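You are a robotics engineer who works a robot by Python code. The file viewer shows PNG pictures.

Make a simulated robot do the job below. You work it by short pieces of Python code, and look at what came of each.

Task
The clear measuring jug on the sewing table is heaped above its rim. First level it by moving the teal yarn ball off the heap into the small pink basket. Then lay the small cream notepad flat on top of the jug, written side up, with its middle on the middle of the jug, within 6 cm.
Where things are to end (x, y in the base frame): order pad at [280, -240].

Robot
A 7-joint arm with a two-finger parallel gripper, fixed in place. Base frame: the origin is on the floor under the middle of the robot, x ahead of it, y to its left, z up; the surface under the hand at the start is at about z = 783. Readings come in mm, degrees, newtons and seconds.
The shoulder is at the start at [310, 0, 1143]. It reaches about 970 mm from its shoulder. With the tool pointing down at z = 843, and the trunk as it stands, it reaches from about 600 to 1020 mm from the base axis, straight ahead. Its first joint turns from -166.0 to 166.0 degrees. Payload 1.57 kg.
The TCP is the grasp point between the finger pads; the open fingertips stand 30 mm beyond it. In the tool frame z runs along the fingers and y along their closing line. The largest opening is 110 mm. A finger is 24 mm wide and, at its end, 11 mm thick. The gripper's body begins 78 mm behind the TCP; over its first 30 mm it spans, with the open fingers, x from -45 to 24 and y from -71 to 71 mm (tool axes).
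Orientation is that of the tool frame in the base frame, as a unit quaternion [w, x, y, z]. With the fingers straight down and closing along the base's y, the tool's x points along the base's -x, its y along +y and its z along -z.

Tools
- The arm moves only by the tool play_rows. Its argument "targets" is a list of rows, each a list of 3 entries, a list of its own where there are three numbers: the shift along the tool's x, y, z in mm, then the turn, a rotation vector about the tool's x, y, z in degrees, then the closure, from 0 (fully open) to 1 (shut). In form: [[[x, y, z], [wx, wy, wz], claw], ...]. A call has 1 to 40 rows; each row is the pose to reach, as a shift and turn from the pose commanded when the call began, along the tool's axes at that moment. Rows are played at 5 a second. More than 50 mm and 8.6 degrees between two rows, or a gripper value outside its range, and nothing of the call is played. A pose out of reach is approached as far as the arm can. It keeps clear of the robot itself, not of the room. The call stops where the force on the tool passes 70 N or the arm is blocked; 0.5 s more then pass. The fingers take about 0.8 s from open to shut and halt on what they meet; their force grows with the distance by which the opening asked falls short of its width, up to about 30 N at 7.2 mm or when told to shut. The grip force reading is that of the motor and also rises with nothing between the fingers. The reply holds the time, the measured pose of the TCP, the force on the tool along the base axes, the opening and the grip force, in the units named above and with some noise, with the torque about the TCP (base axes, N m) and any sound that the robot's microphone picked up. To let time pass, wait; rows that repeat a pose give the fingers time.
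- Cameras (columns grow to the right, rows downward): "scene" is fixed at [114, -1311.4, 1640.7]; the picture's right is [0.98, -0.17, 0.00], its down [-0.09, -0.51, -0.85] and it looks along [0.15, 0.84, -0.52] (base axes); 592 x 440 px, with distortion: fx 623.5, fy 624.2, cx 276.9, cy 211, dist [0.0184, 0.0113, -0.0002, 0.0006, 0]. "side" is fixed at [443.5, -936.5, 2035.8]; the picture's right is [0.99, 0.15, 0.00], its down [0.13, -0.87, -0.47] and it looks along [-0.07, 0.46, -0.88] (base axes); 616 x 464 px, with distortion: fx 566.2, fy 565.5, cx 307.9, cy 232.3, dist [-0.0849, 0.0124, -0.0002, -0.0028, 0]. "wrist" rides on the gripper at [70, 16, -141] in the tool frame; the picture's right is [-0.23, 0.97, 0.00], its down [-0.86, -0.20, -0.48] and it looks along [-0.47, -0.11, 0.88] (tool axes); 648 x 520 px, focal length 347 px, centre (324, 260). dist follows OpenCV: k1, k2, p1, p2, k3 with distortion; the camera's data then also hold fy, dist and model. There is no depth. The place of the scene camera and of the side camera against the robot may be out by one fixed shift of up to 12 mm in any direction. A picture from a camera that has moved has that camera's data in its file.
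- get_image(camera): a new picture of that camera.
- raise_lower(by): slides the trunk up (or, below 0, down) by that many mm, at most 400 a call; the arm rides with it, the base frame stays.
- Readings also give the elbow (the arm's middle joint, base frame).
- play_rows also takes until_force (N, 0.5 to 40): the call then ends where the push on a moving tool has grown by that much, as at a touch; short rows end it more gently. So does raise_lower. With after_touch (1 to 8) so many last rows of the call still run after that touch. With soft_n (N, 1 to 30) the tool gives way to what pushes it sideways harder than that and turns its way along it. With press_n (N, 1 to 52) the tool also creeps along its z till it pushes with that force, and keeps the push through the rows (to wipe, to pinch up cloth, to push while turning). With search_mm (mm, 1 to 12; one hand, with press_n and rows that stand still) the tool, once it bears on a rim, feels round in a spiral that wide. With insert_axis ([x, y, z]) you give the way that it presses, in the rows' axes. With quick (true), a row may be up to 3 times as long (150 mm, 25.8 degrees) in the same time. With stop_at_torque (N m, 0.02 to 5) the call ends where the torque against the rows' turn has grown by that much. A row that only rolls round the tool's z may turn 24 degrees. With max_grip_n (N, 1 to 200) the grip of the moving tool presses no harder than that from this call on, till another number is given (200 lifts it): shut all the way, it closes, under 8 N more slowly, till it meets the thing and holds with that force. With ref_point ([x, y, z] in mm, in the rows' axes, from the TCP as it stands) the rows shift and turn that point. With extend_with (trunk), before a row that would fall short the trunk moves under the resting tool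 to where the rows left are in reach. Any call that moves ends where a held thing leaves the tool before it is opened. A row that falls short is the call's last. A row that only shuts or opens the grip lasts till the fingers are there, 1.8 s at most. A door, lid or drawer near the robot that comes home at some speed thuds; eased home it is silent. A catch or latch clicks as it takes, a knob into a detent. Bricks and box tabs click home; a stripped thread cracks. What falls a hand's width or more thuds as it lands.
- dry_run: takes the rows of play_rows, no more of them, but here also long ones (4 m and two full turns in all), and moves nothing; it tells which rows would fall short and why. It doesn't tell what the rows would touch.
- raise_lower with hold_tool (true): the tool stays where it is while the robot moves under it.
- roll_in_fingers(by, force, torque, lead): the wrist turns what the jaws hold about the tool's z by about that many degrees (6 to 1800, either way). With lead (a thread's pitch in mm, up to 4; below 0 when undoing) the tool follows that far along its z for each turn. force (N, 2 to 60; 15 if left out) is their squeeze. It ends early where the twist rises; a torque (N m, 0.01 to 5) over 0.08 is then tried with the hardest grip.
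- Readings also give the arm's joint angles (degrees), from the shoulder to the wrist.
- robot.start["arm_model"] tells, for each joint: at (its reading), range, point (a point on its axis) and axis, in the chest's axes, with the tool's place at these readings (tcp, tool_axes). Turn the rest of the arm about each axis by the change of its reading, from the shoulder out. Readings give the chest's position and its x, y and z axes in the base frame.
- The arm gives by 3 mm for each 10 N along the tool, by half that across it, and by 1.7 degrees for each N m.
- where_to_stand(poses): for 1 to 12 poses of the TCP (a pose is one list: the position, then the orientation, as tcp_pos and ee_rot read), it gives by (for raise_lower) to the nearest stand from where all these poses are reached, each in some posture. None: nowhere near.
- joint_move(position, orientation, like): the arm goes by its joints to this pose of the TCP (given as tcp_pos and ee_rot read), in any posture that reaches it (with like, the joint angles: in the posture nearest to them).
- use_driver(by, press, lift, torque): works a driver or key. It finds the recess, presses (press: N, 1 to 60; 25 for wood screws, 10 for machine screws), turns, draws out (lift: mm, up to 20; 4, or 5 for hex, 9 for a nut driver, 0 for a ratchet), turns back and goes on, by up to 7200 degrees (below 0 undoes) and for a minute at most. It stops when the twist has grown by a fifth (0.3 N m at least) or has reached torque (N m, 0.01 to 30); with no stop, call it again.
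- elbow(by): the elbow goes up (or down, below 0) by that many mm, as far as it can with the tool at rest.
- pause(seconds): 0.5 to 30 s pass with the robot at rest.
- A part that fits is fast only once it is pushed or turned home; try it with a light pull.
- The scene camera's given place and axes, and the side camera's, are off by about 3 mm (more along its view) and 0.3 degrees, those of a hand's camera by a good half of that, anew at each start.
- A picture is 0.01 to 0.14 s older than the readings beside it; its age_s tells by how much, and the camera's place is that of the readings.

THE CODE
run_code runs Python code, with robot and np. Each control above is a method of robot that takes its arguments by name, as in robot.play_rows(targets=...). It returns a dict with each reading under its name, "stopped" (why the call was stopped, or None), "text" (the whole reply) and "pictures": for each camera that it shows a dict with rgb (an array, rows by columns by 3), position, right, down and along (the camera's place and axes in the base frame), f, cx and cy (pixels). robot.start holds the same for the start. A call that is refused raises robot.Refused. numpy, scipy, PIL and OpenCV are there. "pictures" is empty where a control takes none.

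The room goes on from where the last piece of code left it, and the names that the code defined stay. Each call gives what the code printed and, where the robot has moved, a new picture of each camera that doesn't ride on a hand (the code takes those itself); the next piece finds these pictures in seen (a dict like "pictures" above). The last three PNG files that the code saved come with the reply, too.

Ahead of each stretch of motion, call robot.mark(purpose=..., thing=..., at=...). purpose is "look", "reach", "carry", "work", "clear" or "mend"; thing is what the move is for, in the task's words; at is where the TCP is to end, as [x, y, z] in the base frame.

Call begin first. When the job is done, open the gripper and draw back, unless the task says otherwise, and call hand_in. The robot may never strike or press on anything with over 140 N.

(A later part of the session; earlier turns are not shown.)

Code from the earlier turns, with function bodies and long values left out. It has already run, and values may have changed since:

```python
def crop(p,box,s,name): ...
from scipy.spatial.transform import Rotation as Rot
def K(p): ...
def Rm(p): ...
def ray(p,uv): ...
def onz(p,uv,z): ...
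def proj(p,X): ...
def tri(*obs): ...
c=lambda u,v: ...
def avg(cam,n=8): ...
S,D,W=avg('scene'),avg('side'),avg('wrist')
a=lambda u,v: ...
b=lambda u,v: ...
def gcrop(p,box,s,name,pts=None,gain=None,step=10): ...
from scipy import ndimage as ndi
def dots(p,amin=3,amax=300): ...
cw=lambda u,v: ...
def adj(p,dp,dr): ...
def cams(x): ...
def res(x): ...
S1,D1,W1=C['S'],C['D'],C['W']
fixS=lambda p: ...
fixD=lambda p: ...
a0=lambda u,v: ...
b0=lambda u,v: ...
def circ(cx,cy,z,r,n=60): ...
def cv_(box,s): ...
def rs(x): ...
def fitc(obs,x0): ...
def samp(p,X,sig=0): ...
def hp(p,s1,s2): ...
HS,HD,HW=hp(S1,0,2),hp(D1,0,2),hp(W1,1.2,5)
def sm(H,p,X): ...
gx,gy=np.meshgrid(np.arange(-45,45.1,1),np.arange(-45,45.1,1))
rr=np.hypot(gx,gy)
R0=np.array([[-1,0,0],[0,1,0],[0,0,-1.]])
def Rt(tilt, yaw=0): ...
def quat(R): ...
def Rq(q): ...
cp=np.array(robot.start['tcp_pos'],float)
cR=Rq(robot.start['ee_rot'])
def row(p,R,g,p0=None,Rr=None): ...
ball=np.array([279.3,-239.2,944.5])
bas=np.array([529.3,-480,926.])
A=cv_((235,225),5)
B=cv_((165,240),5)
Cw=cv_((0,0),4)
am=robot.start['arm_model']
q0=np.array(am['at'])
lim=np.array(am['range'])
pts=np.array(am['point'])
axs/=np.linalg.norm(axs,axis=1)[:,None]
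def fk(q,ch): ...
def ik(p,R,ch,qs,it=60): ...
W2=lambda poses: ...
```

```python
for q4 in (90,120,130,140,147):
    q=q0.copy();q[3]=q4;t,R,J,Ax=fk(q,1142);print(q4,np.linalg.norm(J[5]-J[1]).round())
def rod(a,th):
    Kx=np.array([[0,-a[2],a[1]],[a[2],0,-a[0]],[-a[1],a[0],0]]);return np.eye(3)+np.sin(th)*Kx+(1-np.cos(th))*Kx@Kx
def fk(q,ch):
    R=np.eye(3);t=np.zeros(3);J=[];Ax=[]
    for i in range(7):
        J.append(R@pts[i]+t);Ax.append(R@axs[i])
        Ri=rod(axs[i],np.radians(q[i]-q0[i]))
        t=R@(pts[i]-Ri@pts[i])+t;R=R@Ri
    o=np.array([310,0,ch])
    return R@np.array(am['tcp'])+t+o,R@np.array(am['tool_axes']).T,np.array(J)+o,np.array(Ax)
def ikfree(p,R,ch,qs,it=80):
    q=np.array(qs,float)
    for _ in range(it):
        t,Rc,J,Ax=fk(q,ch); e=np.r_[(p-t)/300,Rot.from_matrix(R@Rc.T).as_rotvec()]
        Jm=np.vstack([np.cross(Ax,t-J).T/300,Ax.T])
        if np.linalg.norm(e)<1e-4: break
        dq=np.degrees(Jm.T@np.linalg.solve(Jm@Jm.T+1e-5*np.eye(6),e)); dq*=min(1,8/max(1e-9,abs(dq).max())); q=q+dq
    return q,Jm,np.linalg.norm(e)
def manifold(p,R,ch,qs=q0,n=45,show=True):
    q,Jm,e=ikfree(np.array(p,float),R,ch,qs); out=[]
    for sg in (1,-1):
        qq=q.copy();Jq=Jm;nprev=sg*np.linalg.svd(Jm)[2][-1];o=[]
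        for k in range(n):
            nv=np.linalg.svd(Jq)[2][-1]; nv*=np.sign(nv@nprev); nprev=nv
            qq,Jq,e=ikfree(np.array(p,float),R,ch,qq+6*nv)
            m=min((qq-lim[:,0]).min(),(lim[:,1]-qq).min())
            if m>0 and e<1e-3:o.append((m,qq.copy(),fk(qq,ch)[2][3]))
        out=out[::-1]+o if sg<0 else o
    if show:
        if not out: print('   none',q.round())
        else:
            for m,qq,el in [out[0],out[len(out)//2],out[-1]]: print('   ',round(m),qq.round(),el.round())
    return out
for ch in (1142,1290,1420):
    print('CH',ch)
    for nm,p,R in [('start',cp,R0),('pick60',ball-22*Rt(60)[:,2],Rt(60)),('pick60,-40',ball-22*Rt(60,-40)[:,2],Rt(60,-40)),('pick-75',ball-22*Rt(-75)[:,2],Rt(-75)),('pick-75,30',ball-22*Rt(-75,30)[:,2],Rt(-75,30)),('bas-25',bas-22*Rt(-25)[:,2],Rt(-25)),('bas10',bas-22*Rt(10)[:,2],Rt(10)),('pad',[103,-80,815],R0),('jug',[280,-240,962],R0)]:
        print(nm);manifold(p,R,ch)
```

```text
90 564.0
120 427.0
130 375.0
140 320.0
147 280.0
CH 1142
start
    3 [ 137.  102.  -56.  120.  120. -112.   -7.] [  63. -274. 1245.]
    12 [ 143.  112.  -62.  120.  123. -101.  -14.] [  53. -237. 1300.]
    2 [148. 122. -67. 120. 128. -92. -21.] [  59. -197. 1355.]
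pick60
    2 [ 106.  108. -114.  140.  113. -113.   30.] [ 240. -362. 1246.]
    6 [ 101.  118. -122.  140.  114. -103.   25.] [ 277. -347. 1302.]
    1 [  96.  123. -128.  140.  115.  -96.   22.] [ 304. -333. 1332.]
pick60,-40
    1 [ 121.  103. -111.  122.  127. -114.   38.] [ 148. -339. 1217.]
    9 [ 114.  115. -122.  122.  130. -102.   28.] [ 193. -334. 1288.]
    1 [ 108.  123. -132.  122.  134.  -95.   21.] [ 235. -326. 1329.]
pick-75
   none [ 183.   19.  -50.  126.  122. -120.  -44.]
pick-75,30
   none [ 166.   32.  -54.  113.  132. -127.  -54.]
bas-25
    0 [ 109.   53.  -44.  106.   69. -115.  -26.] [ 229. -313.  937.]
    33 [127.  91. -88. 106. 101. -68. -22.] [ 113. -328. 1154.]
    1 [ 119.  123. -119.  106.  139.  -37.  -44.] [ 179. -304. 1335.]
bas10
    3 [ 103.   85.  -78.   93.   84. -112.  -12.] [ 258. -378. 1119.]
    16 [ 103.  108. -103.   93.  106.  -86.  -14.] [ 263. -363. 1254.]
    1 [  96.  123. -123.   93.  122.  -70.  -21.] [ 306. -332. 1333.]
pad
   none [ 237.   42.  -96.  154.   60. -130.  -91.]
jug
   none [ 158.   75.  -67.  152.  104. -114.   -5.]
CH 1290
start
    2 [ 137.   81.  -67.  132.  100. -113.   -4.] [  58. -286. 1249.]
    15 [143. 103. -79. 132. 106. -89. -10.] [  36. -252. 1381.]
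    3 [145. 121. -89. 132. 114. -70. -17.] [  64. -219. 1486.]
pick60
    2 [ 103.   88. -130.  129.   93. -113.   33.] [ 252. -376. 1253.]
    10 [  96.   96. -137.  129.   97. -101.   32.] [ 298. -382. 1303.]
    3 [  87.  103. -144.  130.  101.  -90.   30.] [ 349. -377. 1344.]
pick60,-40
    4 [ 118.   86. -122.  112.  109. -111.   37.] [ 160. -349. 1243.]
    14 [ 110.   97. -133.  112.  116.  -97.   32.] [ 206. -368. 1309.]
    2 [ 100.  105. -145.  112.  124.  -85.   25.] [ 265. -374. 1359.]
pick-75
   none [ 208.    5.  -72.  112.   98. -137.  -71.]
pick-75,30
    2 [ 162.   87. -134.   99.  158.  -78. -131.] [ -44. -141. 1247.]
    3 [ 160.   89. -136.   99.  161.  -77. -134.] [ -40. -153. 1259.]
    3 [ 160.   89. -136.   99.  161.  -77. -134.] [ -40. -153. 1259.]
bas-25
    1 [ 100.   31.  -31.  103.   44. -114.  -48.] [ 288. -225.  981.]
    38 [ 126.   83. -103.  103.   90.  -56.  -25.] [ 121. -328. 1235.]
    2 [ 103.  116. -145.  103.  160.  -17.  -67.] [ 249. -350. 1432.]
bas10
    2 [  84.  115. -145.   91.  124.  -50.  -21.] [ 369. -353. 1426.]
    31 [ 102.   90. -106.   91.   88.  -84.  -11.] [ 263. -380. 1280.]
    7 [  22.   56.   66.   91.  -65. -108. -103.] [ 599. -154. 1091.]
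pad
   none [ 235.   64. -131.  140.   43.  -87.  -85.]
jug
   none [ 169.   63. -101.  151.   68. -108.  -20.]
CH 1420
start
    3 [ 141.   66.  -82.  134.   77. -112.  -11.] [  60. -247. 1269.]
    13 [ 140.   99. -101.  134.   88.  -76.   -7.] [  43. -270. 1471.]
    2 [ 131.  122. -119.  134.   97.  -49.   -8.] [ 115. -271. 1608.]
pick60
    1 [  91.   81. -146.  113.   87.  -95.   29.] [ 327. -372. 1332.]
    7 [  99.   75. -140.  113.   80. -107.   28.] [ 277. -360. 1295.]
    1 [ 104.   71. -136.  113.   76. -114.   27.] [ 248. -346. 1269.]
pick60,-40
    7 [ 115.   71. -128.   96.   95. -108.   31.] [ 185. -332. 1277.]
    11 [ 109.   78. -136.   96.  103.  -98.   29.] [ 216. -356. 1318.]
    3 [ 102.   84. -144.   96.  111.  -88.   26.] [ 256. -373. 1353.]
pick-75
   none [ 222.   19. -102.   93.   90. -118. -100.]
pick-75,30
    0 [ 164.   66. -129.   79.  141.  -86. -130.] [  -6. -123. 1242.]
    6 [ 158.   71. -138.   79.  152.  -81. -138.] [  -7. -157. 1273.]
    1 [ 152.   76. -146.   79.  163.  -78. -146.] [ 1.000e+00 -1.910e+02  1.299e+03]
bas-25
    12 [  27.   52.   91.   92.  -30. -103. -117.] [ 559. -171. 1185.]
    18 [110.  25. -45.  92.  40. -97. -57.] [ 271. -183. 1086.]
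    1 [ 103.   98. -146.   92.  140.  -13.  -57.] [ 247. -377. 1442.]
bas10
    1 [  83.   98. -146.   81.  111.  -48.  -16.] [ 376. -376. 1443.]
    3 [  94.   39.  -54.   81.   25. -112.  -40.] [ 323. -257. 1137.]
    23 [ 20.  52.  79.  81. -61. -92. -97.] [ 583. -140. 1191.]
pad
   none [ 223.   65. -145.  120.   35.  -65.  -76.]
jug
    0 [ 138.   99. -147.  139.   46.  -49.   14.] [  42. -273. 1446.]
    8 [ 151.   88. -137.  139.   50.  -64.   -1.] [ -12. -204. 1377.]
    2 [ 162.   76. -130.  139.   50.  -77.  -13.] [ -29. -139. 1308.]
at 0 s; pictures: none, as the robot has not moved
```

```python
rng=np.random.default_rng(0)
def allsol(p,R,ch,n=150):
    out=[]
    for k in range(n):
        qs=lim[:,0]+rng.random(7)*(lim[:,1]-lim[:,0])
        q,_,e=ikfree(np.array(p,float),R,ch,qs,60)
        if e>1e-3: continue
        for s1 in (0,1):
          for s2 in (0,1):
            for s3 in (0,1):
                qq=q.copy()
                if s1: qq[0]+=180;qq[1]*=-1;qq[2]+=180
                if s2: qq[2]+=180;qq[3]*=-1;qq[4]+=180
                if s3: qq[4]+=180;qq[5]*=-1;qq[6]+=180
                qq=(qq+180)%360-180
                m=min((qq-lim[:,0]).min(),(lim[:,1]-qq).min())
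                if m>0:
                    t,Rc,J,_=fk(qq,ch)
                    if np.linalg.norm(t-p)<5: out.append((m,qq,J[3]))
    return out
def summ(out):
    g={}
    for m,q,el in out: g.setdefault((int(np.sign(q[1])),int(np.sign(q[2])),int(np.sign(q[5])),int(np.sign(q[0]))),[]).append((m,q,el))
    for k,v in sorted(g.items()):
        m,q,el=max(v,key=lambda t:t[0]); print('   ',len(v),round(m),q.round(),el.round())
np.set_printoptions(suppress=True,linewidth=150)
for ch in (1330,1425):
    print('CH',ch)
    for nm,p,R in [('pad',[103,-80,815],R0),('padup',[103,-80,900],R0),('jug',[280,-240,962],R0),('jugup',[280,-240,1000],R0),('bas0',bas+[0,0,22],R0)]:
        print(nm);summ(allsol(p,R,ch))
```

```text
CH 1330
pad
    27 13 [-95. -65. -44. 134. -40. -81. 126.] [ 315. -333. 1142.]
    1 2 [ 160.  -22.   -1.  134.   -0. -113. -159.] [408.  36. 962.]
    29 13 [-95. -65. -44. 134. 140.  81. -54.] [ 315. -333. 1142.]
    53 13 [ 57. -61.  45. 134.  39. -84. -87.] [ 111.  254. 1123.]
    35 13 [  57.  -61.   45.  134. -141.   84.   93.] [ 111.  254. 1123.]
    35 13 [-119.   57. -134.  134.   37.  -88.  -92.] [ 137.  256. 1103.]
    35 13 [-119.   57. -134.  134. -143.   88.   88.] [ 137.  256. 1103.]
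    27 13 [ 67.  49. 134. 134. -34. -94. 144.] [ 391. -262. 1063.]
    29 13 [ 67.  49. 134. 134. 146.  94. -36.] [ 391. -262. 1063.]
padup
    17 2 [-86. -80. -50. 145. -51. -77. 113.] [ 256. -368. 1241.]
    17 2 [-86. -80. -50. 145. 129.  77. -67.] [ 256. -368. 1241.]
    16 2 [ 56. -65.  55. 145.  48. -93. -84.] [  94.  260. 1149.]
    16 2 [  56.  -65.   55.  145. -132.   93.   96.] [  94.  260. 1149.]
    21 2 [-145.   90. -135.  145.   50.  -66.  -61.] [ -19.  196. 1301.]
    21 2 [-145.   90. -135.  145. -130.   66.  119.] [ -19.  196. 1301.]
    23 2 [109.  95. 140. 145. -48. -59.  96.] [ 162. -353. 1338.]
    23 2 [109.  95. 140. 145. 132.  59. -84.] [ 162. -353. 1338.]
jug
jugup
bas0
    19 7 [-157.  -53. -109.   94.  -52. -108. -104.] [ 582. -154. 1110.]
    19 7 [-157.  -53. -109.   94.  128.  108.   76.] [ 582. -154. 1110.]
    21 16 [-69. -68.  91.  94.  68. -92. -18.] [ 217. -344. 1191.]
    21 14 [ -70.  -60.  100.   94. -120.  101.  158.] [ 229. -326. 1147.]
    37 39 [ 109.   84. -105.   94.   83.  -76.  -13.] [ 220. -369. 1280.]
    37 14 [ 110.   60.  -80.   94. -120.  101.  158.] [ 229. -326. 1147.]
    39 38 [  22.   86.  107.   94.  -85.  -73. -118.] [ 647. -177. 1293.]
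    39 38 [ 22.  86. 107.  94.  95.  73.  62.] [ 647. -177. 1293.]
CH 1425
pad
    56 27 [-106.  -51.  -39.  120.  -30.  -78.  140.] [ 363. -273. 1163.]
    4 4 [ 160.  -24.   -1.  120.   -0.  -96. -159.] [ 422.   40. 1061.]
    56 19 [-84. -65. -34. 120. 145.  63. -63.] [ 251. -328. 1238.]
    1 0 [ -1. -84.  12. 120.  20. -38. -16.] [ -65.  -17. 1347.]
    54 27 [ 62. -52.  39. 120.  31. -77. -96.] [ 155.  238. 1167.]
    1 0 [  -1.  -84.   12.  120. -160.   38.  164.] [ -65.  -17. 1347.]
    38 19 [  43.  -64.   35.  120. -145.   65.  104.] [  53.  208. 1232.]
    22 6 [-114.   49. -141.  120.   29.  -79. -100.] [ 179.  238. 1154.]
    22 6 [-114.   49. -141.  120. -151.   79.   80.] [ 179.  238. 1154.]
    32 6 [ 71.  49. 141. 120. -29. -79. 143.] [ 376. -260. 1152.]
    32 6 [ 71.  49. 141. 120. 151.  79. -37.] [ 376. -260. 1152.]
padup
    21 14 [-106.  -55.  -45.  133.  -36.  -88.  137.] [ 365. -294. 1186.]
    1 2 [ 162.  -22.   -3.  133.   -1. -111. -160.] [ 413.   32. 1058.]
    22 14 [-106.  -55.  -45.  133.  144.   88.  -43.] [ 365. -294. 1186.]
    56 14 [ 50. -67.  42. 133.  39. -77. -80.] [  70.  242. 1249.]
    38 14 [  50.  -67.   42.  133. -141.   77.  100.] [  70.  242. 1249.]
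    36 12 [-111.   50. -135.  133.   33.  -92. -101.] [ 187.  249. 1161.]
    36 12 [-111.   50. -135.  133. -147.   92.   79.] [ 187.  249. 1161.]
    20 12 [ 69.  51. 135. 133. -34. -92. 143.] [ 385. -269. 1164.]
    21 12 [ 69.  51. 135. 133. 146.  92. -37.] [ 385. -269. 1164.]
jug
    4 4 [-160.  -62.  -55.  139.  -46.  -91. -167.] [ 605. -140. 1225.]
    11 8 [-150.  -74.  -50.  139.  131.   79.    1.] [ 606. -205. 1296.]
    10 8 [-16. -73.  50. 139.  49. -79. -16.] [ -28. -124. 1294.]
    16 8 [   5.  -49.   57.  139.   40. -103.  -39.] [  35.   -8. 1159.]
    8 8 [ -13.  -71.   52.  139. -132.   82.  162.] [ -26. -110. 1278.]
    16 8 [   5.  -49.   57.  139. -140.  103.  141.] [  35.   -8. 1159.]
    4 1 [-163.   36. -125.  139.   32. -112.  -53.] [ 101.   32. 1106.]
    7 8 [ 154.   85. -136.  139.   49.  -66.   -4.] [ -17. -191. 1365.]
    4 1 [-163.   36. -125.  139. -148.  112.  127.] [ 101.   32. 1106.]
    2 2 [ 142.   95. -144.  139. -133.   53. -170.] [  24. -255. 1429.]
    1 2 [  -4.   36.  125.  139.  -31. -113. -140.] [ 517.  -18. 1104.]
    15 8 [  13.   53.  124.  139.  -42.  -99. -159.] [ 587.  -96. 1179.]
    1 2 [ -4.  36. 125. 139. 149. 113.  40.] [ 517.  -18. 1104.]
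    22 8 [ 32.  76. 131. 139. 131.  76.  -1.] [ 603. -217. 1309.]
jugup
    7 3 [-161.  -61.  -60.  143.  -50.  -97. -167.] [ 604. -138. 1223.]
    7 4 [-159.  -63.  -60.  143.  129.   95.   11.] [ 608. -149. 1236.]
    12 4 [-11. -70.  58. 143.  53. -88. -19.] [ -28. -100. 1276.]
    5 4 [   1.  -51.   62.  143.   46. -106.  -35.] [  22.  -29. 1174.]
    12 4 [ -11.  -70.   58.  143. -127.   88.  161.] [ -28. -100. 1276.]
    5 4 [   1.  -51.   62.  143. -134.  106.  145.] [  22.  -29. 1174.]
    11 4 [ 142.  101. -141.  143.   51.  -52.   10.] [  26. -253. 1469.]
    4 2 [ 137.  104. -145.  143. -131.   47. -165.] [  48. -272. 1490.]
    17 4 [ 53. 102. 142. 143. -51. -51. 155.] [ 519. -317. 1473.]
    18 4 [ 53. 102. 142. 143. 129.  51. -25.] [ 519. -317. 1473.]
bas0
    47 11 [-153.  -39. -117.   86.  -35. -104.  -92.] [ 522. -143. 1141.]
    47 11 [-153.  -39. -117.   86.  145.  104.   88.] [ 522. -143. 1141.]
    38 25 [-70. -59.  89.  86.  59. -87. -23.] [ 232. -317. 1226.]
    38 20 [ -70.  -51.   99.   86. -130.   95.  152.] [ 245. -293. 1188.]
    52 40 [ 109.   71. -105.   86.   71.  -75.  -17.] [ 231. -349. 1290.]
    45 20 [ 110.   51.  -81.   86. -130.   95.  152.] [ 245. -293. 1188.]
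    61 39 [  23.   73.  108.   86.  -74.  -72. -115.] [ 629. -175. 1305.]
    52 39 [ 23.  73. 108.  86. 106.  72.  65.] [ 629. -175. 1305.]
at 0 s; pictures: none, as the robot has not moved
```

```python
A=cv_((228,195),14);B=cv_((250,155),14);Cc=cv_((340,0),7)
print('rim',fitc([(S1,A(*q)) for q in [(122,555),(935,540)]]+[(D1,B(*q)) for q in [(118,480),(140,600),(140,380)]]+[(W1,Cc(*q)) for q in [(75,260),(110,450),(200,580),(340,680),(520,712),(700,668),(880,530)]],[280,-240,930,57]))
from scipy.spatial.transform import Slerp
def bez(P,s):
    P=[np.array(p,float) for p in P]
    while len(P)>1: P=[(1-s)*P[i]+s*P[i+1] for i in range(len(P)-1)]
    return P[0]
def ease(t): return 0.5*t+0.5*(3*t*t-2*t**3)
def path(P,Ra,Rb,n,rspan=(0,1),ez=ease):
    sl=Slerp([0,1],Rot.from_matrix([Ra,Rb])); out=[]
    for k in range(1,n+1):
        s=ez(k/n); u=np.clip((s-rspan[0])/(rspan[1]-rspan[0]),0,1)
        out.append((bez(P,s),sl(u).as_matrix()))
    return out
off=np.array([-3,0,21.])
for al,yaw in [(60,-40),(65,-45),(70,-45),(70,-55),(75,-55),(70,-35)]:
    Rp=Rt(al,yaw); pg=ball-Rp@off; pre=pg-65*Rp[:,2]
    ps=path([cp,(cp+pre)/2+[0,0,0],pre],cR,Rp,14)+path([pre,pg],Rp,Rp,3)
    print(al,yaw,pre.round(),robot.dry_run(targets=[row(p,R,0) for p,R in ps])['text'])
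    manifold(pre,Rp,1142);manifold(pg,Rp,1142); print('  wrist pre',(pre-243*Rp[:,2]).round())
```

```text
rim (array([ 278.9, -242.3,  931.4,   59.7]), array([ 0.9, -0.6, -0.6, -0.6,  0. , -0.4,  1.1,  0.3, -0.1, -0.3,  0.1,  0.2]))
60 -40 [ 335. -286.  990.] would fall short: row 3, 4, 5, 6, 7, 8, 9, 10, 11, 12, 13, 14, 15, 16, 17 (row 3: the arm would meet the robot's body; short by 14.0 mm and 6.0 degrees; another posture of the arm reaches the last pose; with extend_with the robot looks for a place from which the rows are in reach)
    3 [ 112.  112. -115.  113.  134. -112.   30.] [ 207. -345. 1274.]
    6 [ 109.  118. -121.  113.  136. -107.   25.] [ 230. -337. 1306.]
    1 [ 105.  123. -128.  113.  138. -103.   19.] [ 255. -328. 1332.]
    1 [ 121.  104. -111.  122.  127. -114.   38.] [ 147. -338. 1219.]
    8 [ 115.  116. -122.  122.  131. -102.   28.] [ 192. -333. 1290.]
    1 [ 108.  123. -132.  122.  134.  -95.   21.] [ 233. -324. 1332.]
  wrist pre [ 496. -421. 1112.]
65 -45 [ 334. -293.  984.] would fall short: row 2, 3, 4, 5, 6, 7, 8, 9, 10, 11, 12, 13, 14, 15, 16, 17 (row 2: the arm would meet the robot's body; short by 3.0 mm and 1.0 degrees; another posture of the arm reaches the last pose; with extend_with the robot looks for a place from which the rows are in reach)
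    0 [ 111.  110. -118.  108.  136. -115.   30.] [ 212. -352. 1259.]
    6 [ 105.  118. -129.  108.  140. -108.   22.] [ 248. -343. 1302.]
    2 [ 101.  122. -136.  108.  142. -104.   17.] [ 274. -335. 1324.]
    2 [ 119.  106. -117.  118.  131. -113.   36.] [ 161. -342. 1230.]
    7 [ 111.  117. -129.  118.  135. -102.   26.] [ 211. -338. 1293.]
    1 [ 104.  123. -139.  118.  139.  -95.   18.] [ 254. -330. 1328.]
  wrist pre [ 489. -449. 1086.]
70 -45 [ 336. -296.  977.] would fall short: row 2, 3, 4, 5, 6, 7, 8, 9, 10, 11, 12, 13, 14, 15, 16, 17 (row 2: the arm would meet the robot's body; short by 5.0 mm and 2.0 degrees; another posture of the arm reaches the last pose; with extend_with the robot looks for a place from which the rows are in reach)
    0 [ 106.  111. -125.  105.  138. -115.   27.] [ 240. -358. 1260.]
    6 [  99.  118. -136.  105.  142. -109.   19.] [ 278. -349. 1297.]
    2 [  95.  122. -144.  105.  145. -105.   14.] [ 306. -341. 1316.]
    0 [ 116.  105. -120.  115.  133. -115.   36.] [ 175. -349. 1222.]
    9 [ 108.  115. -133.  115.  137. -105.   25.] [ 227. -347. 1282.]
    0 [  98.  123. -147.  115.  142.  -96.   15.] [ 286. -337. 1324.]
  wrist pre [ 497. -457. 1060.]
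70 -55 [ 325. -305.  977.] would fall short: row 2, 3, 4, 5, 6, 7, 8, 9, 10, 11, 12, 13, 14, 15, 16, 17 (row 2: the arm would meet the robot's body; short by 4.0 mm and 2.0 degrees; another posture of the arm reaches the last pose; with extend_with the robot looks for a place from which the rows are in reach)
    2 [ 108.  112. -129.  100.  143. -113.   26.] [ 224. -352. 1266.]
    5 [ 104.  117. -136.  100.  146. -110.   20.] [ 250. -348. 1290.]
    3 [  99.  120. -144.  100.  148. -106.   15.] [ 277. -343. 1309.]
    1 [ 120.  104. -120.  112.  137. -114.   38.] [ 151. -340. 1218.]
    9 [ 112.  115. -133.  112.  141. -104.   27.] [ 201. -341. 1278.]
    3 [ 105.  121. -143.  112.  145.  -99.   19.] [ 245. -338. 1310.]
  wrist pre [ 456. -492. 1060.]
75 -55 [ 327. -307.  970.] would fall short: row 2, 3, 4, 5, 6, 7, 8, 9, 10, 11, 12, 13, 14, 15, 16, 17 (row 2: the arm would meet the robot's body; short by 6.0 mm and 3.0 degrees; another posture of the arm reaches the last pose; with extend_with the robot looks for a place from which the rows are in reach)
    1 [ 103.  112. -136.   97.  145. -114.   22.] [ 252. -359. 1262.]
    3 [ 101.  114. -140.   97.  147. -112.   19.] [ 265. -357. 1272.]
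    3 [  99.  116. -144.   97.  148. -111.   16.] [ 279. -355. 1282.]
    1 [ 116.  106. -126.  109.  139. -114.   34.] [ 175. -349. 1225.]
    8 [ 109.  113. -136.  109.  143. -107.   26.] [ 216. -350. 1266.]
    0 [ 101.  118. -147.  109.  147. -101.   17.] [ 261. -347. 1296.]
  wrist pre [ 461. -499. 1033.]
70 -35 [ 345. -285.  977.] would fall short: row 2, 3, 4, 5, 6, 7, 8, 9, 10, 11, 12, 13, 14, 15, 16, 17 (row 2: the arm would meet the robot's body; short by 6.0 mm and 2.0 degrees; another posture of the arm reaches the last pose; with extend_with the robot looks for a place from which the rows are in reach)
    1 [ 102.  112. -125.  109.  135. -114.   26.] [ 267. -360. 1266.]
    5 [  95.  119. -136.  109.  138. -107.   18.] [ 305. -347. 1305.]
    1 [  90.  123. -143.  109.  141. -103.   13.] [ 333. -336. 1324.]
    3 [ 110.  108. -123.  119.  130. -112.   32.] [ 211. -356. 1242.]
    6 [ 101.  118. -136.  119.  134. -102.   22.] [ 266. -347. 1299.]
    0 [  93.  124. -147.  119.  137.  -95.   15.] [ 311. -335. 1329.]
  wrist pre [ 532. -416. 1060.]
at 0 s; pictures: scene, side
```

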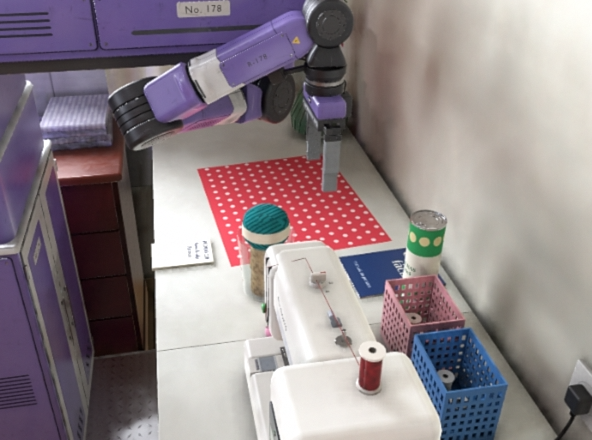

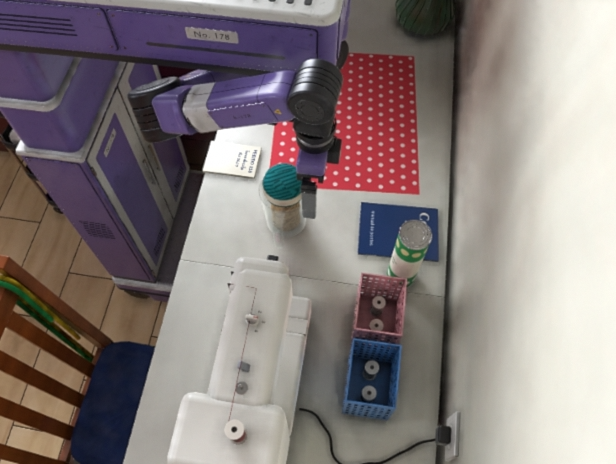

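```python
for ch in (1240,1290,1340):
  for al,yaw in [(60,-40),(68,-40)]:
    Rp=Rt(al,yaw); pg=ball-Rp@off; pre=pg-65*Rp[:,2]
    print(ch,al,yaw);manifold(pre,Rp,ch);manifold(pg,Rp,ch)
def showj(qa,qb,ch,n=10):
    for s in np.linspace(0,1,n+1):
        q=(1-s)*np.array(qa)+s*np.array(qb);t,R,J,_=fk(q,ch)
        print(round(s,2),'tcp',t.round(),'z',R[:,2].round(2),'y',R[:,1].round(2),'wr',J[5].round(),'el',J[3].round())
ch=1425
o=manifold([490,-480,1030],Rt(-22),ch,qs=[110,60,-80,92,60,-70,-30])
for m,q,el in o[::4]: print(round(m),q.round(),el.round())
o=manifold([103,-80,900],R0,ch,qs=[62,-52,39,120,31,-77,-96])
for m,q,el in o[::4]: print(round(m),q.round(),el.round())
```

```text
1240 60 -40
    0 [ 113.   95. -115.  109.  121. -115.   36.] [ 194. -365. 1258.]
    15 [ 104.  109. -130.  109.  129. -100.   26.] [ 250. -365. 1340.]
    3 [  94.  117. -144.  109.  136.  -90.   17.] [ 306. -354. 1386.]
    3 [ 119.   92. -119.  117.  115. -112.   39.] [ 153. -349. 1235.]
    14 [ 109.  106. -133.  117.  122.  -96.   29.] [ 213. -362. 1319.]
    2 [  99.  114. -145.  117.  129.  -84.   21.] [ 273. -360. 1367.]
1240 68 -40
    3 [ 105.   98. -126.  103.  126. -112.   30.] [ 244. -376. 1272.]
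    11 [  98.  105. -136.  103.  131. -104.   23.] [ 282. -375. 1314.]
    1 [  91.  111. -146.  103.  137.  -97.   16.] [ 325. -368. 1347.]
    3 [ 113.   93. -125.  112.  120. -112.   36.] [ 189. -363. 1242.]
    10 [ 104.  103. -137.  112.  126.  -99.   28.] [ 242. -372. 1302.]
    0 [  97.  109. -147.  112.  131.  -91.   21.] [ 288. -370. 1336.]
1290 60 -40
    2 [ 112.   89. -118.  106.  115. -113.   35.] [ 200. -366. 1269.]
    14 [ 102.  102. -133.  106.  124.  -98.   26.] [ 256. -375. 1348.]
    1 [  93.  110. -146.  106.  133.  -87.   18.] [ 313. -369. 1393.]
    4 [ 118.   86. -122.  113.  109. -111.   38.] [ 158. -348. 1245.]
    14 [ 110.   97. -133.  113.  116.  -97.   32.] [ 204. -367. 1311.]
    2 [ 100.  105. -145.  113.  124.  -85.   25.] [ 264. -373. 1362.]
1290 68 -40
    1 [ 105.   90. -125.   99.  120. -114.   32.] [ 240. -375. 1266.]
    10 [  99.   97. -135.   99.  126. -105.   26.] [ 275. -381. 1309.]
    2 [  92.  103. -145.   99.  132.  -98.   19.] [ 317. -379. 1344.]
    1 [ 114.   85. -126.  107.  113. -114.   36.] [ 185. -357. 1234.]
    10 [ 105.   95. -137.  107.  120. -101.   30.] [ 234. -375. 1295.]
    1 [  98.  101. -146.  107.  126.  -92.   24.] [ 279. -379. 1330.]
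1340 60 -40
    3 [ 111.   84. -121.  102.  110. -112.   34.] [ 206. -364. 1280.]
    15 [ 103.   94. -132.  102.  118.  -99.   28.] [ 249. -378. 1342.]
    2 [  94.  102. -145.  102.  127.  -88.   21.] [ 305. -380. 1390.]
    5 [ 118.   80. -125.  108.  103. -110.   36.] [ 165. -344. 1256.]
    12 [ 109.   91. -135.  108.  112.  -96.   31.] [ 211. -369. 1318.]
    3 [ 102.   97. -144.  108.  118.  -87.   27.] [ 255. -378. 1356.]
1340 68 -40
    2 [ 104.   84. -127.   93.  115. -113.   30.] [ 248. -372. 1277.]
    10 [  98.   91. -137.   93.  122. -104.   25.] [ 283. -381. 1317.]
    1 [  91.   96. -146.   93.  129.  -96.   19.] [ 324. -382. 1350.]
    2 [ 113.   79. -128.  101.  108. -113.   34.] [ 193. -352. 1246.]
    11 [ 106.   86. -136.  101.  114. -103.   30.] [ 228. -370. 1289.]
    2 [  99.   92. -145.  101.  121.  -94.   25.] [ 271. -380. 1325.]
    3 [  29.   57.   86.  101.  -39. -112. -121.] [ 572. -189. 1220.]
    34 [130.  66. -94. 101.  76. -71. -30.] [ 117. -290. 1267.]
    1 [ 105.  110. -146.  101.  145.  -17.  -57.] [ 235. -361. 1529.]
3 [  29.   57.   86.  101.  -39. -112. -121.] [ 572. -189. 1220.]
2 [ 101.   26.  -28.  101.   37. -113.  -56.] [ 290. -198. 1099.]
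7 [ 113.   30.  -45.  101.   44. -108.  -50.] [ 251. -210. 1111.]
14 [ 122.   38.  -61.  101.   53. -101.  -43.] [ 207. -226. 1134.]
24 [128.  48. -76. 101.  62. -91. -37.] [ 162. -249. 1175.]
34 [130.  63. -91. 101.  74. -75. -31.] [ 121. -283. 1250.]
36 [ 128.   75. -103.  101.   83.  -61.  -28.] [ 111. -310. 1321.]
33 [ 124.   87. -114.  101.   93.  -47.  -27.] [ 124. -333. 1391.]
22 [ 119.   97. -125.  101.  105.  -34.  -30.] [ 154. -349. 1453.]
12 [ 112.  105. -135.  101.  119.  -24.  -38.] [ 191. -357. 1495.]
4 [ 107.  109. -143.  101.  136.  -19.  -50.] [ 222. -360. 1520.]
    1 [ 28. -83.  33. 133.  39. -58. -56.] [ -30.  158. 1346.]
    12 [  90.  -37.   42.  133.   24. -103. -120.] [ 285.  205. 1102.]
    0 [ 164.  -22.   -4.  133.   -1. -111. -161.] [ 414.   28. 1058.]
1 [ 28. -83.  33. 133.  39. -58. -56.] [ -30.  158. 1346.]
10 [ 40. -74.  39. 133.  40. -69. -70.] [  21.  214. 1293.]
14 [ 53. -64.  43. 133.  39. -80. -83.] [  88.  248. 1234.]
14 [  69.  -51.   45.  133.   34.  -92. -100.] [ 183.  250. 1164.]
14 [  83.  -41.   44.  133.   27. -100. -113.] [ 254.  224. 1119.]
10 [  98.  -33.   38.  133.   20. -105. -126.] [ 312.  184. 1089.]
7 [ 115.  -27.   30.  133.   14. -108. -137.] [ 353.  139. 1071.]
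5 [ 132.  -24.   18.  133.    8. -110. -147.] [ 382.   97. 1062.]
4 [ 150.  -22.    6.  133.    2. -111. -155.] [ 403.   58. 1058.]
at 0 s; pictures: none, as the robot has not moved
```

```python
showj([122,38,-61,101,53,-101,-43],[98,-33,38,133,20,-105,-126],1425)
robot.mark(purpose='reach',thing='teal yarn ball',at=[float(v) for v in cp])
r=robot.raise_lower(by=150,hold_tool=True); print(r['text'])
cp=np.array(r['tcp_pos'],float);cR=Rq(r['ee_rot'])
for al,yaw in [(60,-40),(64,-40),(68,-40)]:
    Rp=Rt(al,yaw); pg=ball-Rp@off; pre=pg-65*Rp[:,2]
    ps=path([cp,pre-50*Rp[:,2],pre],cR,Rp,12)+path([pre,pg],Rp,Rp,3)
    print(al,yaw,pre.round(),robot.dry_run(targets=[row(p,R,0) for p,R in ps])['text'])
```

```text
0.0 tcp [ 487. -483. 1034.] z [ 0.37 -0.01 -0.93] y [ 0.01  1.   -0.  ] wr [ 398. -482. 1260.] el [ 206. -229. 1137.]
0.1 tcp [ 494. -485. 1046.] z [ 0.47 -0.06 -0.88] y [-0.02  1.   -0.08] wr [ 379. -469. 1259.] el [ 229. -202. 1111.]
0.2 tcp [ 484. -483. 1047.] z [ 0.54 -0.12 -0.83] y [-0.01  0.99 -0.15] wr [ 352. -453. 1249.] el [ 250. -171. 1088.]
0.3 tcp [ 461. -475. 1037.] z [ 0.57 -0.18 -0.8 ] y [ 0.02  0.98 -0.21] wr [ 321. -431. 1231.] el [ 269. -136. 1070.]
0.4 tcp [ 427. -458. 1016.] z [ 0.57 -0.24 -0.78] y [ 0.05  0.97 -0.25] wr [ 288. -401. 1207.] el [ 285.  -96. 1056.]
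0.5 tcp [ 384. -429.  986.] z [ 0.54 -0.27 -0.8 ] y [ 0.08  0.96 -0.27] wr [ 253. -363. 1180.] el [ 299.  -53. 1046.]
0.6 tcp [ 335. -385.  952.] z [ 0.47 -0.29 -0.83] y [ 0.1   0.96 -0.27] wr [ 220. -316. 1155.] el [ 309.   -7. 1042.]
0.7 tcp [ 281. -326.  920.] z [ 0.38 -0.27 -0.88] y [ 0.1   0.96 -0.25] wr [ 188. -261. 1135.] el [ 315.   41. 1045.]
0.8 tcp [ 224. -253.  897.] z [ 0.27 -0.21 -0.94] y [ 0.08  0.98 -0.2 ] wr [ 158. -202. 1125.] el [ 318.   90. 1053.]
0.9 tcp [ 164. -169.  888.] z [ 0.14 -0.12 -0.98] y [ 0.04  0.99 -0.11] wr [ 130. -140. 1127.] el [ 317.  138. 1068.]
1.0 tcp [104. -80. 899.] z [-0.  0. -1.] y [-0.  1.  0.] wr [ 105.  -80. 1142.] el [ 312.  185. 1089.]
time_s: 2.8
tcp_pos: [364.9, -344.5, 1143.5]
ee_rot: [-0.001, 0.0, 1.0, 0.001]
force: [-0.8, 0.0, -0.3]
moment: [0.0, 0.06, -0.01]
width: 110.1
gripper_force: 0.0
joint angles: [138.1, 85.0, -69.1, 132.5, 100.7, -108.8, -4.8]
elbow: [49.7, -281.5, 1274.8]
trunk travel left (down, up): [-468.0, 142.0]
chest position: [309.3, 0.2, 1291.0]
chest axes: [[1.0, 0.0, -0.0001], [0.0, 1.0, 0.0006], [0.0001, -0.0006, 1.0]]
60 -40 [ 335. -286.  990.] every row is in reach
64 -40 [ 338. -288.  985.] every row is in reach
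68 -40 [ 340. -290.  979.] every row is in reach
at 3 s; pictures: scene, side
```

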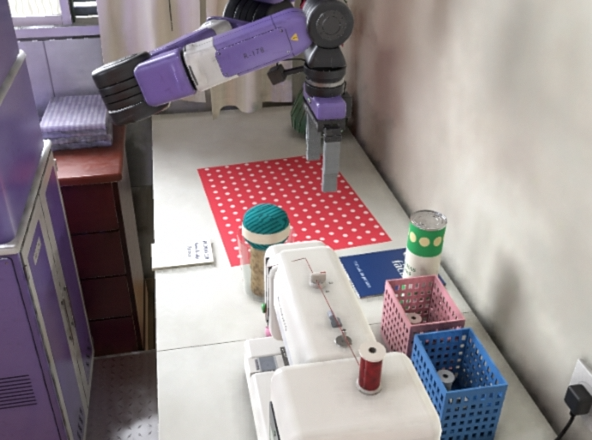

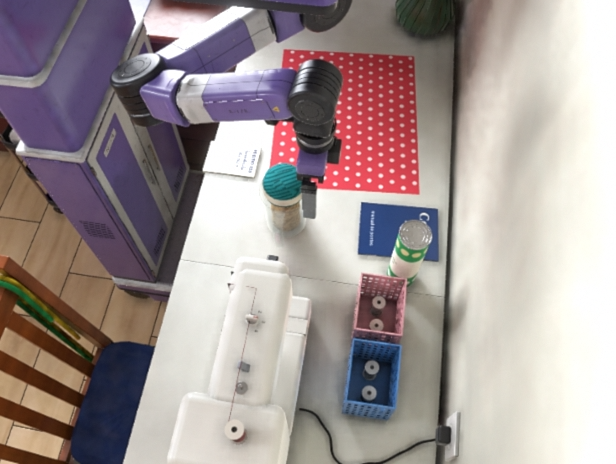

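```python
def state(n=6):
    global cp,cR,cq,cch
    rs_=[robot.get_image(camera='wrist') for _ in range(n)]
    cp=np.mean([r['tcp_pos'] for r in rs_],0); cR=Rot.from_matrix([Rq(r['ee_rot']) for r in rs_]).mean().as_matrix()
    cq=np.array(rs_[-1]['joint angles']); cch=np.mean([r['chest position'][2] for r in rs_])
try: state()
except Exception as e: print('state',repr(e))
Rp=Rt(68,-40); off=np.array([-4.5,0,22.]); pg=ball-Rp@off; pre=pg-65*Rp[:,2]
ps=path([cp,pre-40*Rp[:,2],pre],cR,Rp,14)
robot.mark(purpose='reach',thing='teal yarn ball',at=[float(v) for v in pg])
r=robot.play_rows(targets=[row(p,R,0) for p,R in ps]); print(r['text'],pre)
Wb=avg('wrist')
mk=np.vstack([circ(279.3,-239.3,957.3,48.6),circ(279.3,-239.3,933,49.5),circ(279.5,-240.5,931,59.5)])
gcrop(Wb,(160,40,500,340),3,'a.png',pts=mk,step=20)
gcrop(Wb,(160,40,500,340),3,'b.png',step=20)
```

```text
state KeyError('tcp_pos')
time_s: 6.6
tcp_pos: [338.0, -291.9, 981.5]
ee_rot: [-0.524, 0.283, 0.78, 0.19]
force: [-0.2, 0.1, -0.2]
moment: [0.01, 0.01, 0.02]
width: 110.1
gripper_force: 0.0
joint angles: [103.7, 92.3, -128.0, 99.0, 121.4, -111.1, 29.6]
elbow: [249.6, -378.3, 1283.3]
joints allow a turn about the tool's z of: [150.0, -200.0]
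trunk travel left (down, up): [-468.0, 142.0]
chest position: [309.3, -1.3, 1291.7]
chest axes: [[1.0, 0.0, -0.0003], [0.0, 1.0, 0.0008], [0.0003, -0.0008, 1.0]] [ 339.80162759 -289.9668934   981.26310097]
at 7 s; pictures: scene, side, a.png, b.png
```

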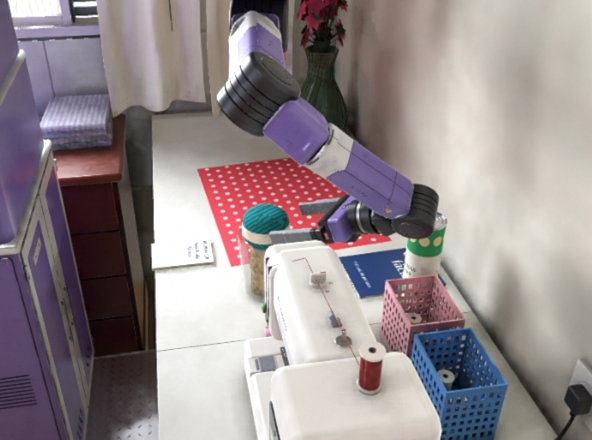

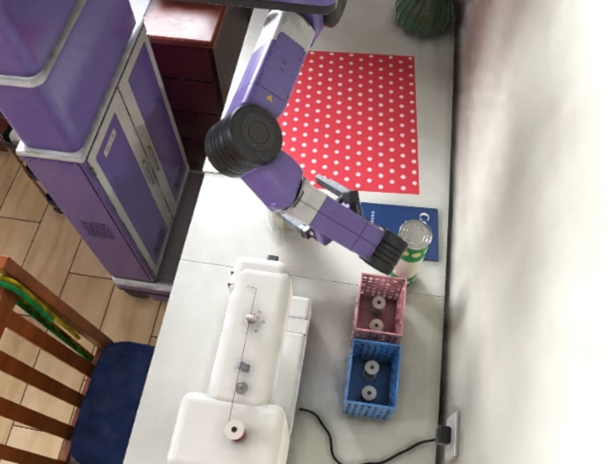

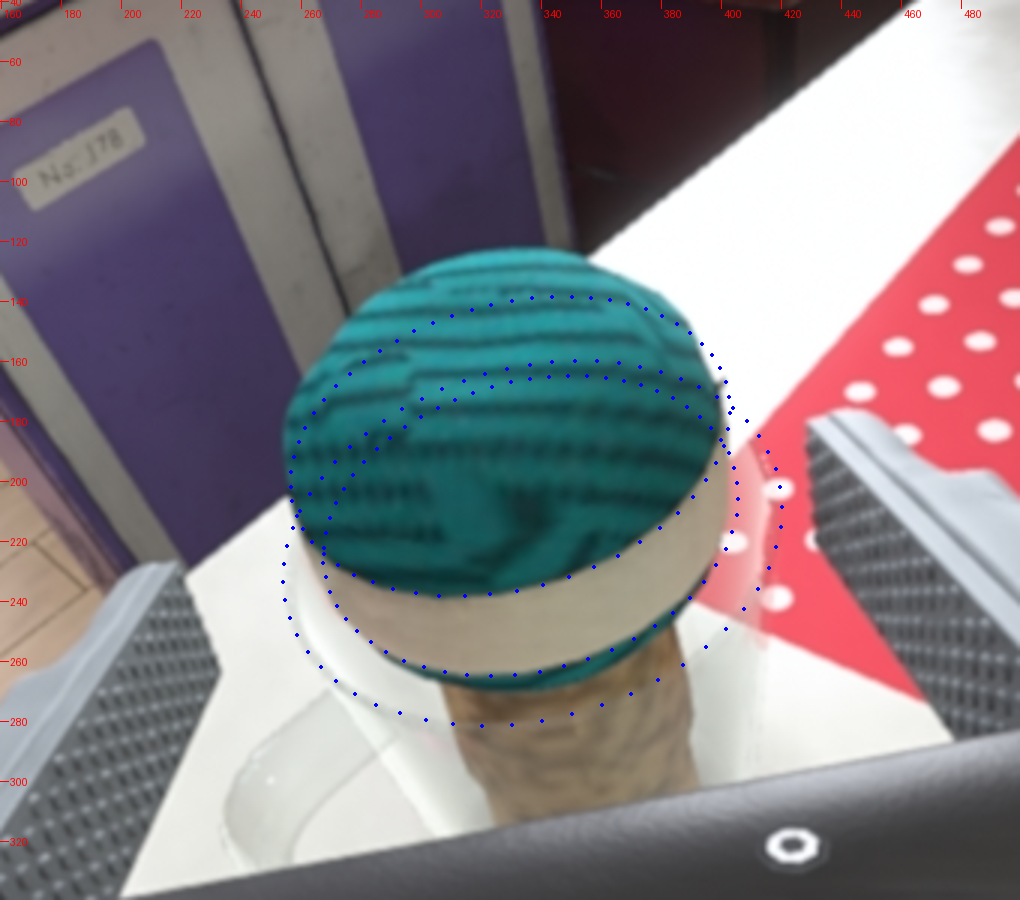

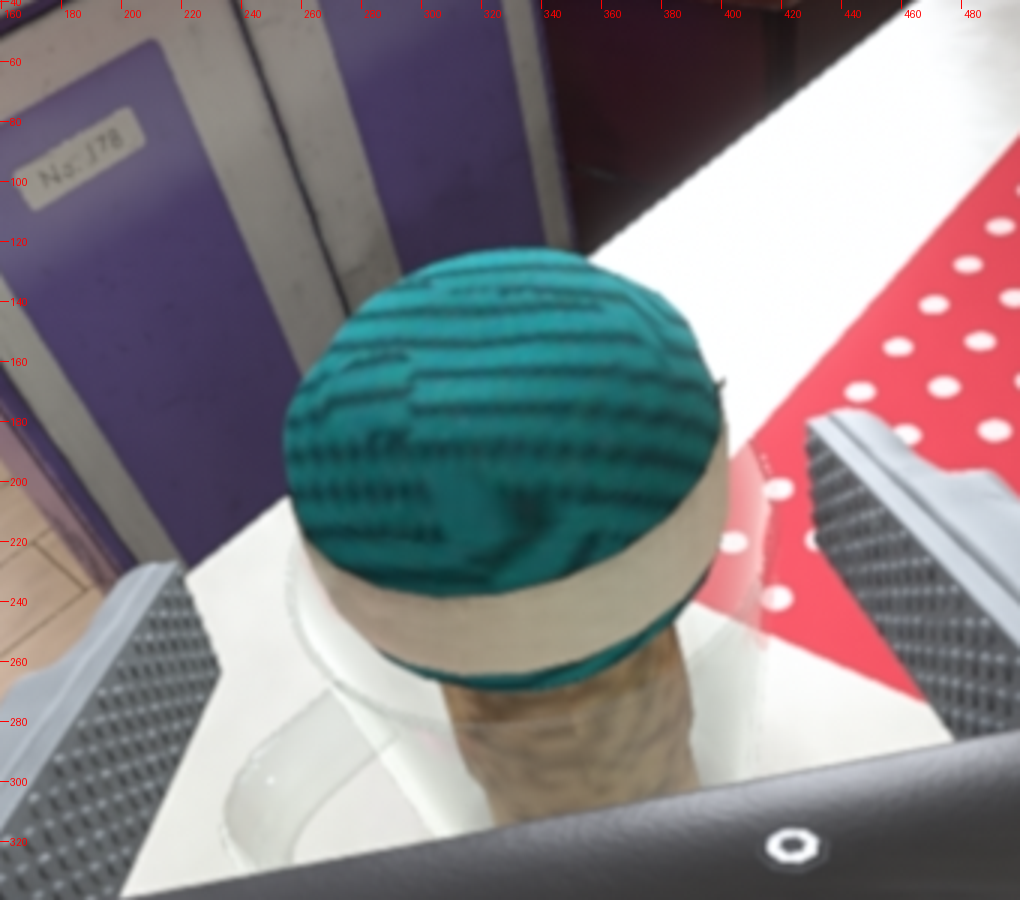

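```python
E=cv_((160,40),3)
old_top=[(S1,A(*q)) for q in [(215,430),(320,515),(520,553),(720,515),(830,450)]]+[(D1,B(*q)) for q in [(200,495),(310,600),(480,633),(640,590),(710,540)]]+[(W1,Cc(*q)) for q in [(235,10),(213,200),(245,400),(370,555),(560,625),(700,606)]]
print('band top',fitc(old_top+[(Wb,E(*q)) for q in [(305,535),(350,574),(440,596),(540,586),(620,555),(690,500),(720,440)]],[280,-240,955,47]))
print('band top z fixed',[onz(Wb,E(*q),957.3).round(1) for q in [(305,535),(350,574),(440,596),(540,586),(620,555),(690,500),(720,440)]])
print('rim',fitc([(S1,A(*q)) for q in [(122,555),(935,540)]]+[(D1,B(*q)) for q in [(118,480),(140,600),(140,380)]]+[(W1,Cc(*q)) for q in [(75,260),(110,450),(200,580),(340,680),(520,712),(700,668),(880,530)]]+[(Wb,E(*q)) for q in [(287,590),(300,645),(350,692),(430,722),(520,727),(778,490)]],[280,-240,930,57]))
print('handle top',tri((W1,(351,33)),(Wb,E(332,690))),tri((W1,(354,58)),(Wb,E(398,735))))
# tool pose from the camera pose
Rc_t=np.array([W['right'],W['down'],W['along']])@Rq(robot.start['ee_rot'])
def toolpose(p):
    R=Rot.from_matrix(Rm(p).T@Rc_t).as_matrix(); return np.array(p['position'])-R@np.array([70,16,-141.]),R
print(toolpose(W)[0],toolpose(Wb)[0],quat(toolpose(Wb)[1]),quat(Rp))
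cp,cR=toolpose(Wb)
print('ball in tool',cR.T@(ball-cp))
for q in [(283,440),(729,470)]:
    o,v=ray(Wb,E(*q)); print(np.linalg.norm(np.cross(ball-o,v)))
```

```text
band top (array([ 279.2, -239.7,  957.2,   48.3]), array([-0.1,  0.2,  0.1, -0.8,  0.2,  0.4,  0.2, -0.8, -0.3,  0.5, -0.4, -0.5,  0.8,  0. , -0.2, -0.1,  0.2,  0.2,  0. ,  0.2,  0.4,  0.4, -0.5]))
band top z fixed [array([ 266.1, -286.4,  957.3]), array([ 283.5, -288.1,  957.3]), array([ 303.8, -281.4,  957.3]), array([ 318.4, -268.4,  957.3]), array([ 325.8, -254. ,  957.3]), array([ 327.7, -235.3,  957.3]), array([ 322. , -218.5,  957.3])]
rim (array([ 279. , -241.2,  930.3,   59.7]), array([ 0.9, -0.6, -0.2, -0.1,  0.3,  0.6,  2. ,  1. ,  0.3, -0.2, -0.1, -0.3, -1.6, -0.4, -0.8, -0.7, -0.1,  0.1]))
handle top (array([ 270.6, -299.2,  919.6]), [array([0.1, 0. ]), array([-0.,  0.])]) (array([ 290.4, -298.5,  916.3]), [array([1.6, 0.1]), array([-1.9,  1.3])])
[ 362.91786028 -345.7        1144.76028214] [ 338.08741636 -293.18887413  982.62390485] [-0.5254013420834263, 0.2820794400979274, 0.7800451780785975, 0.18951026190500478] [-0.5254694449873077, 0.2835475493876398, 0.7790404892842347, 0.1912552369917617]
ball in tool [-5.34151323  3.97078759 88.20369638]
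51.91120615345996
47.81736315366806
at 7 s; pictures: none, as the robot has not moved
```

```python
robot.mark(purpose='reach',thing='teal yarn ball',at=[float(v) for v in pg])
rows=[[[0,y,z],[0,0,0],0] for y,z in [(1.2,12),(2.5,28),(2.5,44),(2.5,57),(2.5,64.5),(2.5,67)]]+[[[0,2.5,67],[0,0,0],1]]
r=robot.play_rows(targets=rows,max_grip_n=15); print(r['text'])
Wg=avg('wrist',3); gcrop(Wg,(100,0,560,400),2,'a.png',step=20)
gcrop(avg('scene',3),(220,180,340,300),7,'b.png')
```

```text
time_s: 9.8
tcp_pos: [292.1, -247.4, 956.3]
ee_rot: [-0.526, 0.282, 0.78, 0.191]
force: [-0.6, 0.1, -0.5]
moment: [0.05, -0.01, -0.03]
width: 84.0
gripper_force: 10.8
joint angles: [109.0, 91.3, -132.5, 107.8, 117.3, -105.5, 32.7]
elbow: [214.2, -370.3, 1274.7]
joints allow a turn about the tool's z of: [140.0, -210.0]
trunk travel left (down, up): [-468.0, 142.0]
chest position: [309.3, -1.2, 1291.5]
chest axes: [[1.0, 0.0, -0.0002], [0.0, 1.0, 0.0008], [0.0002, -0.0008, 1.0]]
at 10 s; pictures: scene, side, a.png, b.png
```

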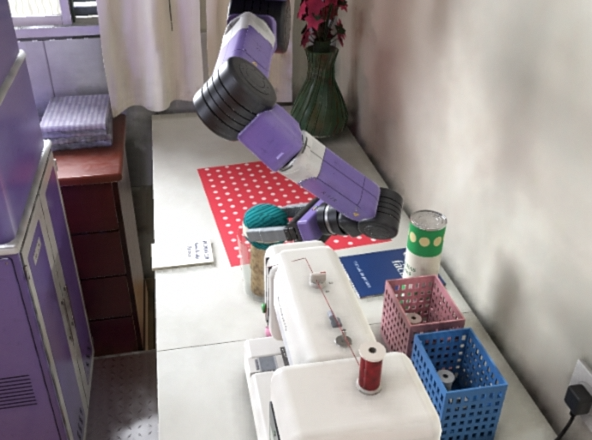

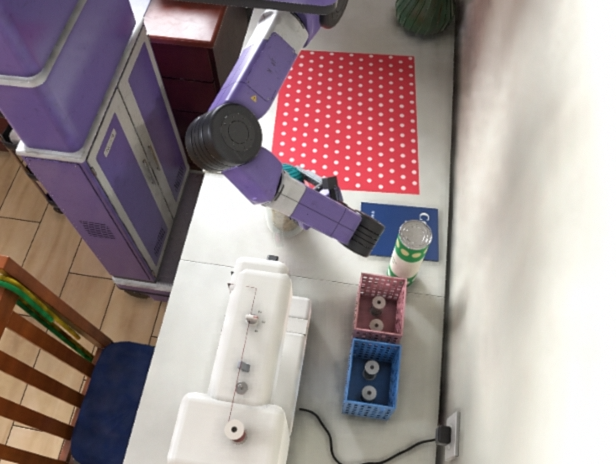

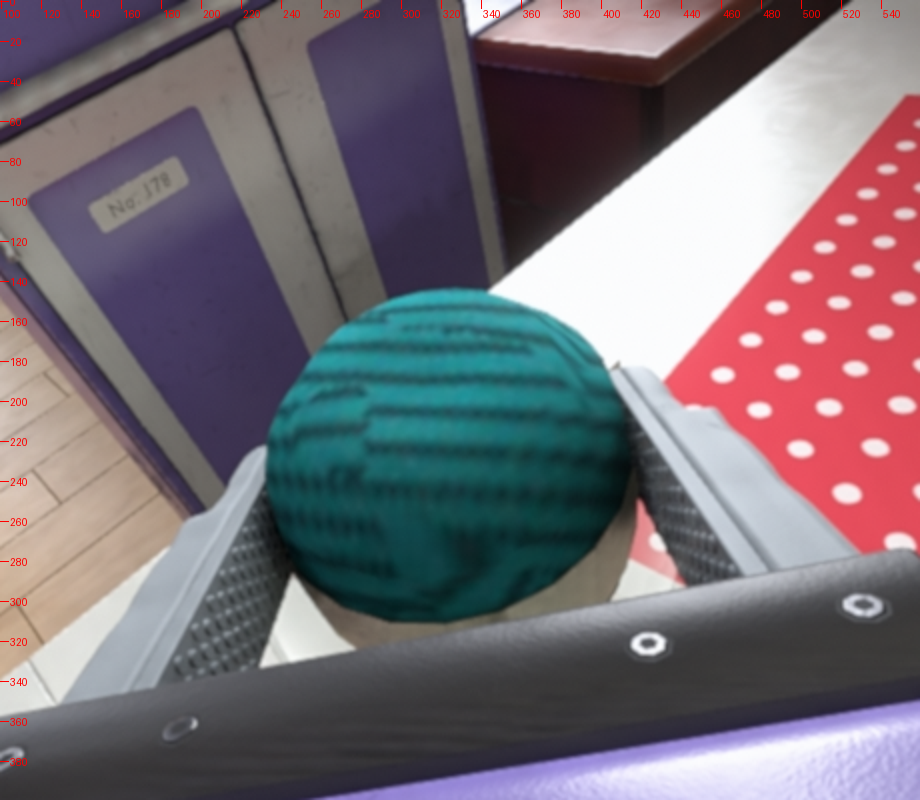

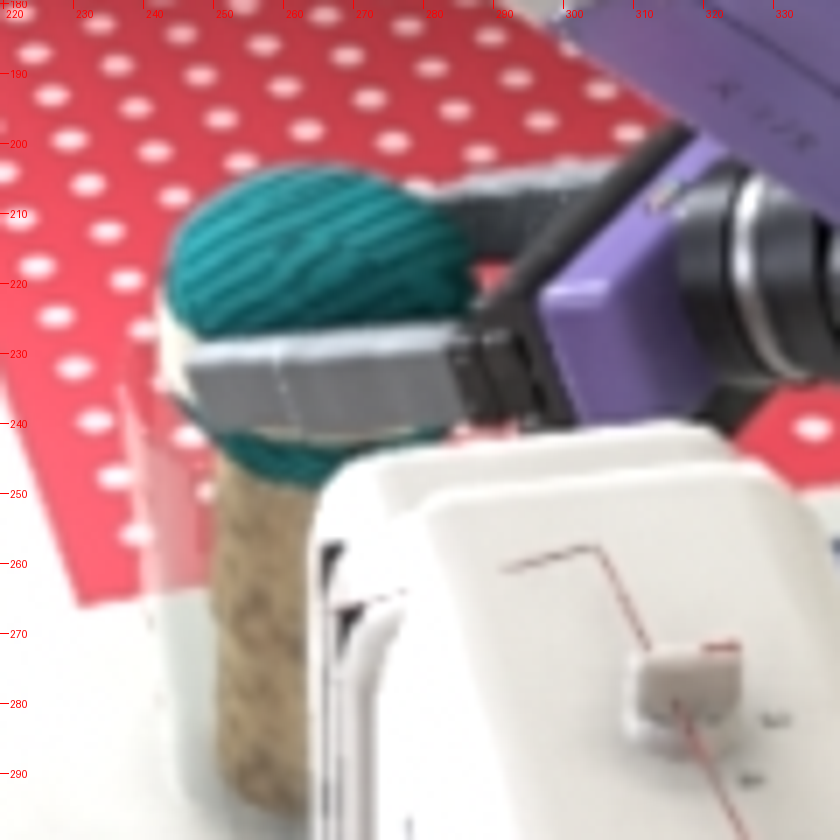

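```python
cp=np.array(r['tcp_pos'],float);cR=Rq(r['ee_rot'])
off=np.array([-4.5,0,21.]); b0_=cp+cR@off; Rb=Rt(-22)
bend=np.array([529.3,-479,988.])
ps=path([b0_,b0_+[0,0,60],b0_+[0,0,130],bend+[-40,40,75],bend+[0,0,50],bend],cR,Rb,26,rspan=(0.14,0.97))
ps=[(p-R@off,R) for p,R in ps]
for p,R in ps[:9]: print((p+R@off).round())
rows=[row(p,R,1) for p,R in ps]
d=robot.dry_run(targets=rows)['text'];print(d)
if 'every row' in d:
    robot.mark(purpose='carry',thing='teal yarn ball',at=[float(v) for v in np.array([529.3,-479,895])-Rb@off])
    r=robot.play_rows(targets=rows);print(r['text'],ps[-1][0])
    Wc,Sc,Dc=avg('wrist'),fixS(avg('scene')),fixD(avg('side'))
    rim=np.array([[482.4,-418.5,912.5],[576,-418.5,912.5],[576,-541.5,912.5],[482.4,-541.5,912.5]])
    rimp=np.vstack([np.linspace(rim[i],rim[(i+1)%4],15) for i in range(4)])
    gcrop(Wc,(140,60,520,380),3,'a.png',step=20,pts=rimp);gcrop(Sc,(360,200,480,345),7,'b.png',pts=rimp);gcrop(Dc,(250,150,420,345),5,'c.png',pts=rimp)
```

```text
[ 278. -236.  951.]
[ 279. -236.  958.]
[ 279. -237.  967.]
[ 281. -238.  977.]
[ 284. -241.  987.]
[ 288. -245.  998.]
[ 295. -252. 1008.]
[ 305. -262. 1018.]
[ 317. -274. 1027.]
every row is in reach
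time_s: 15.4
tcp_pos: [517.4, -481.8, 1005.9]
ee_rot: [0.193, 0.002, 0.981, 0.0]
force: [0.3, -0.2, -1.2]
moment: [0.0, 0.01, -0.03]
width: 62.6
gripper_force: 12.4
joint angles: [125.5, 85.3, -95.0, 105.6, 92.0, -65.6, -21.3]
elbow: [118.0, -330.8, 1261.1]
joints allow a turn about the tool's z of: [190.0, -150.0]
trunk travel left (down, up): [-468.0, 142.0]
chest position: [309.3, -1.4, 1291.7]
chest axes: [[1.0, 0.0, -0.0002], [0.0, 1.0, 0.0009], [0.0002, -0.0009, 1.0]] [ 517.26093419 -479.         1005.78513128]
at 15 s; pictures: scene, side, a.png, b.png, c.png
```

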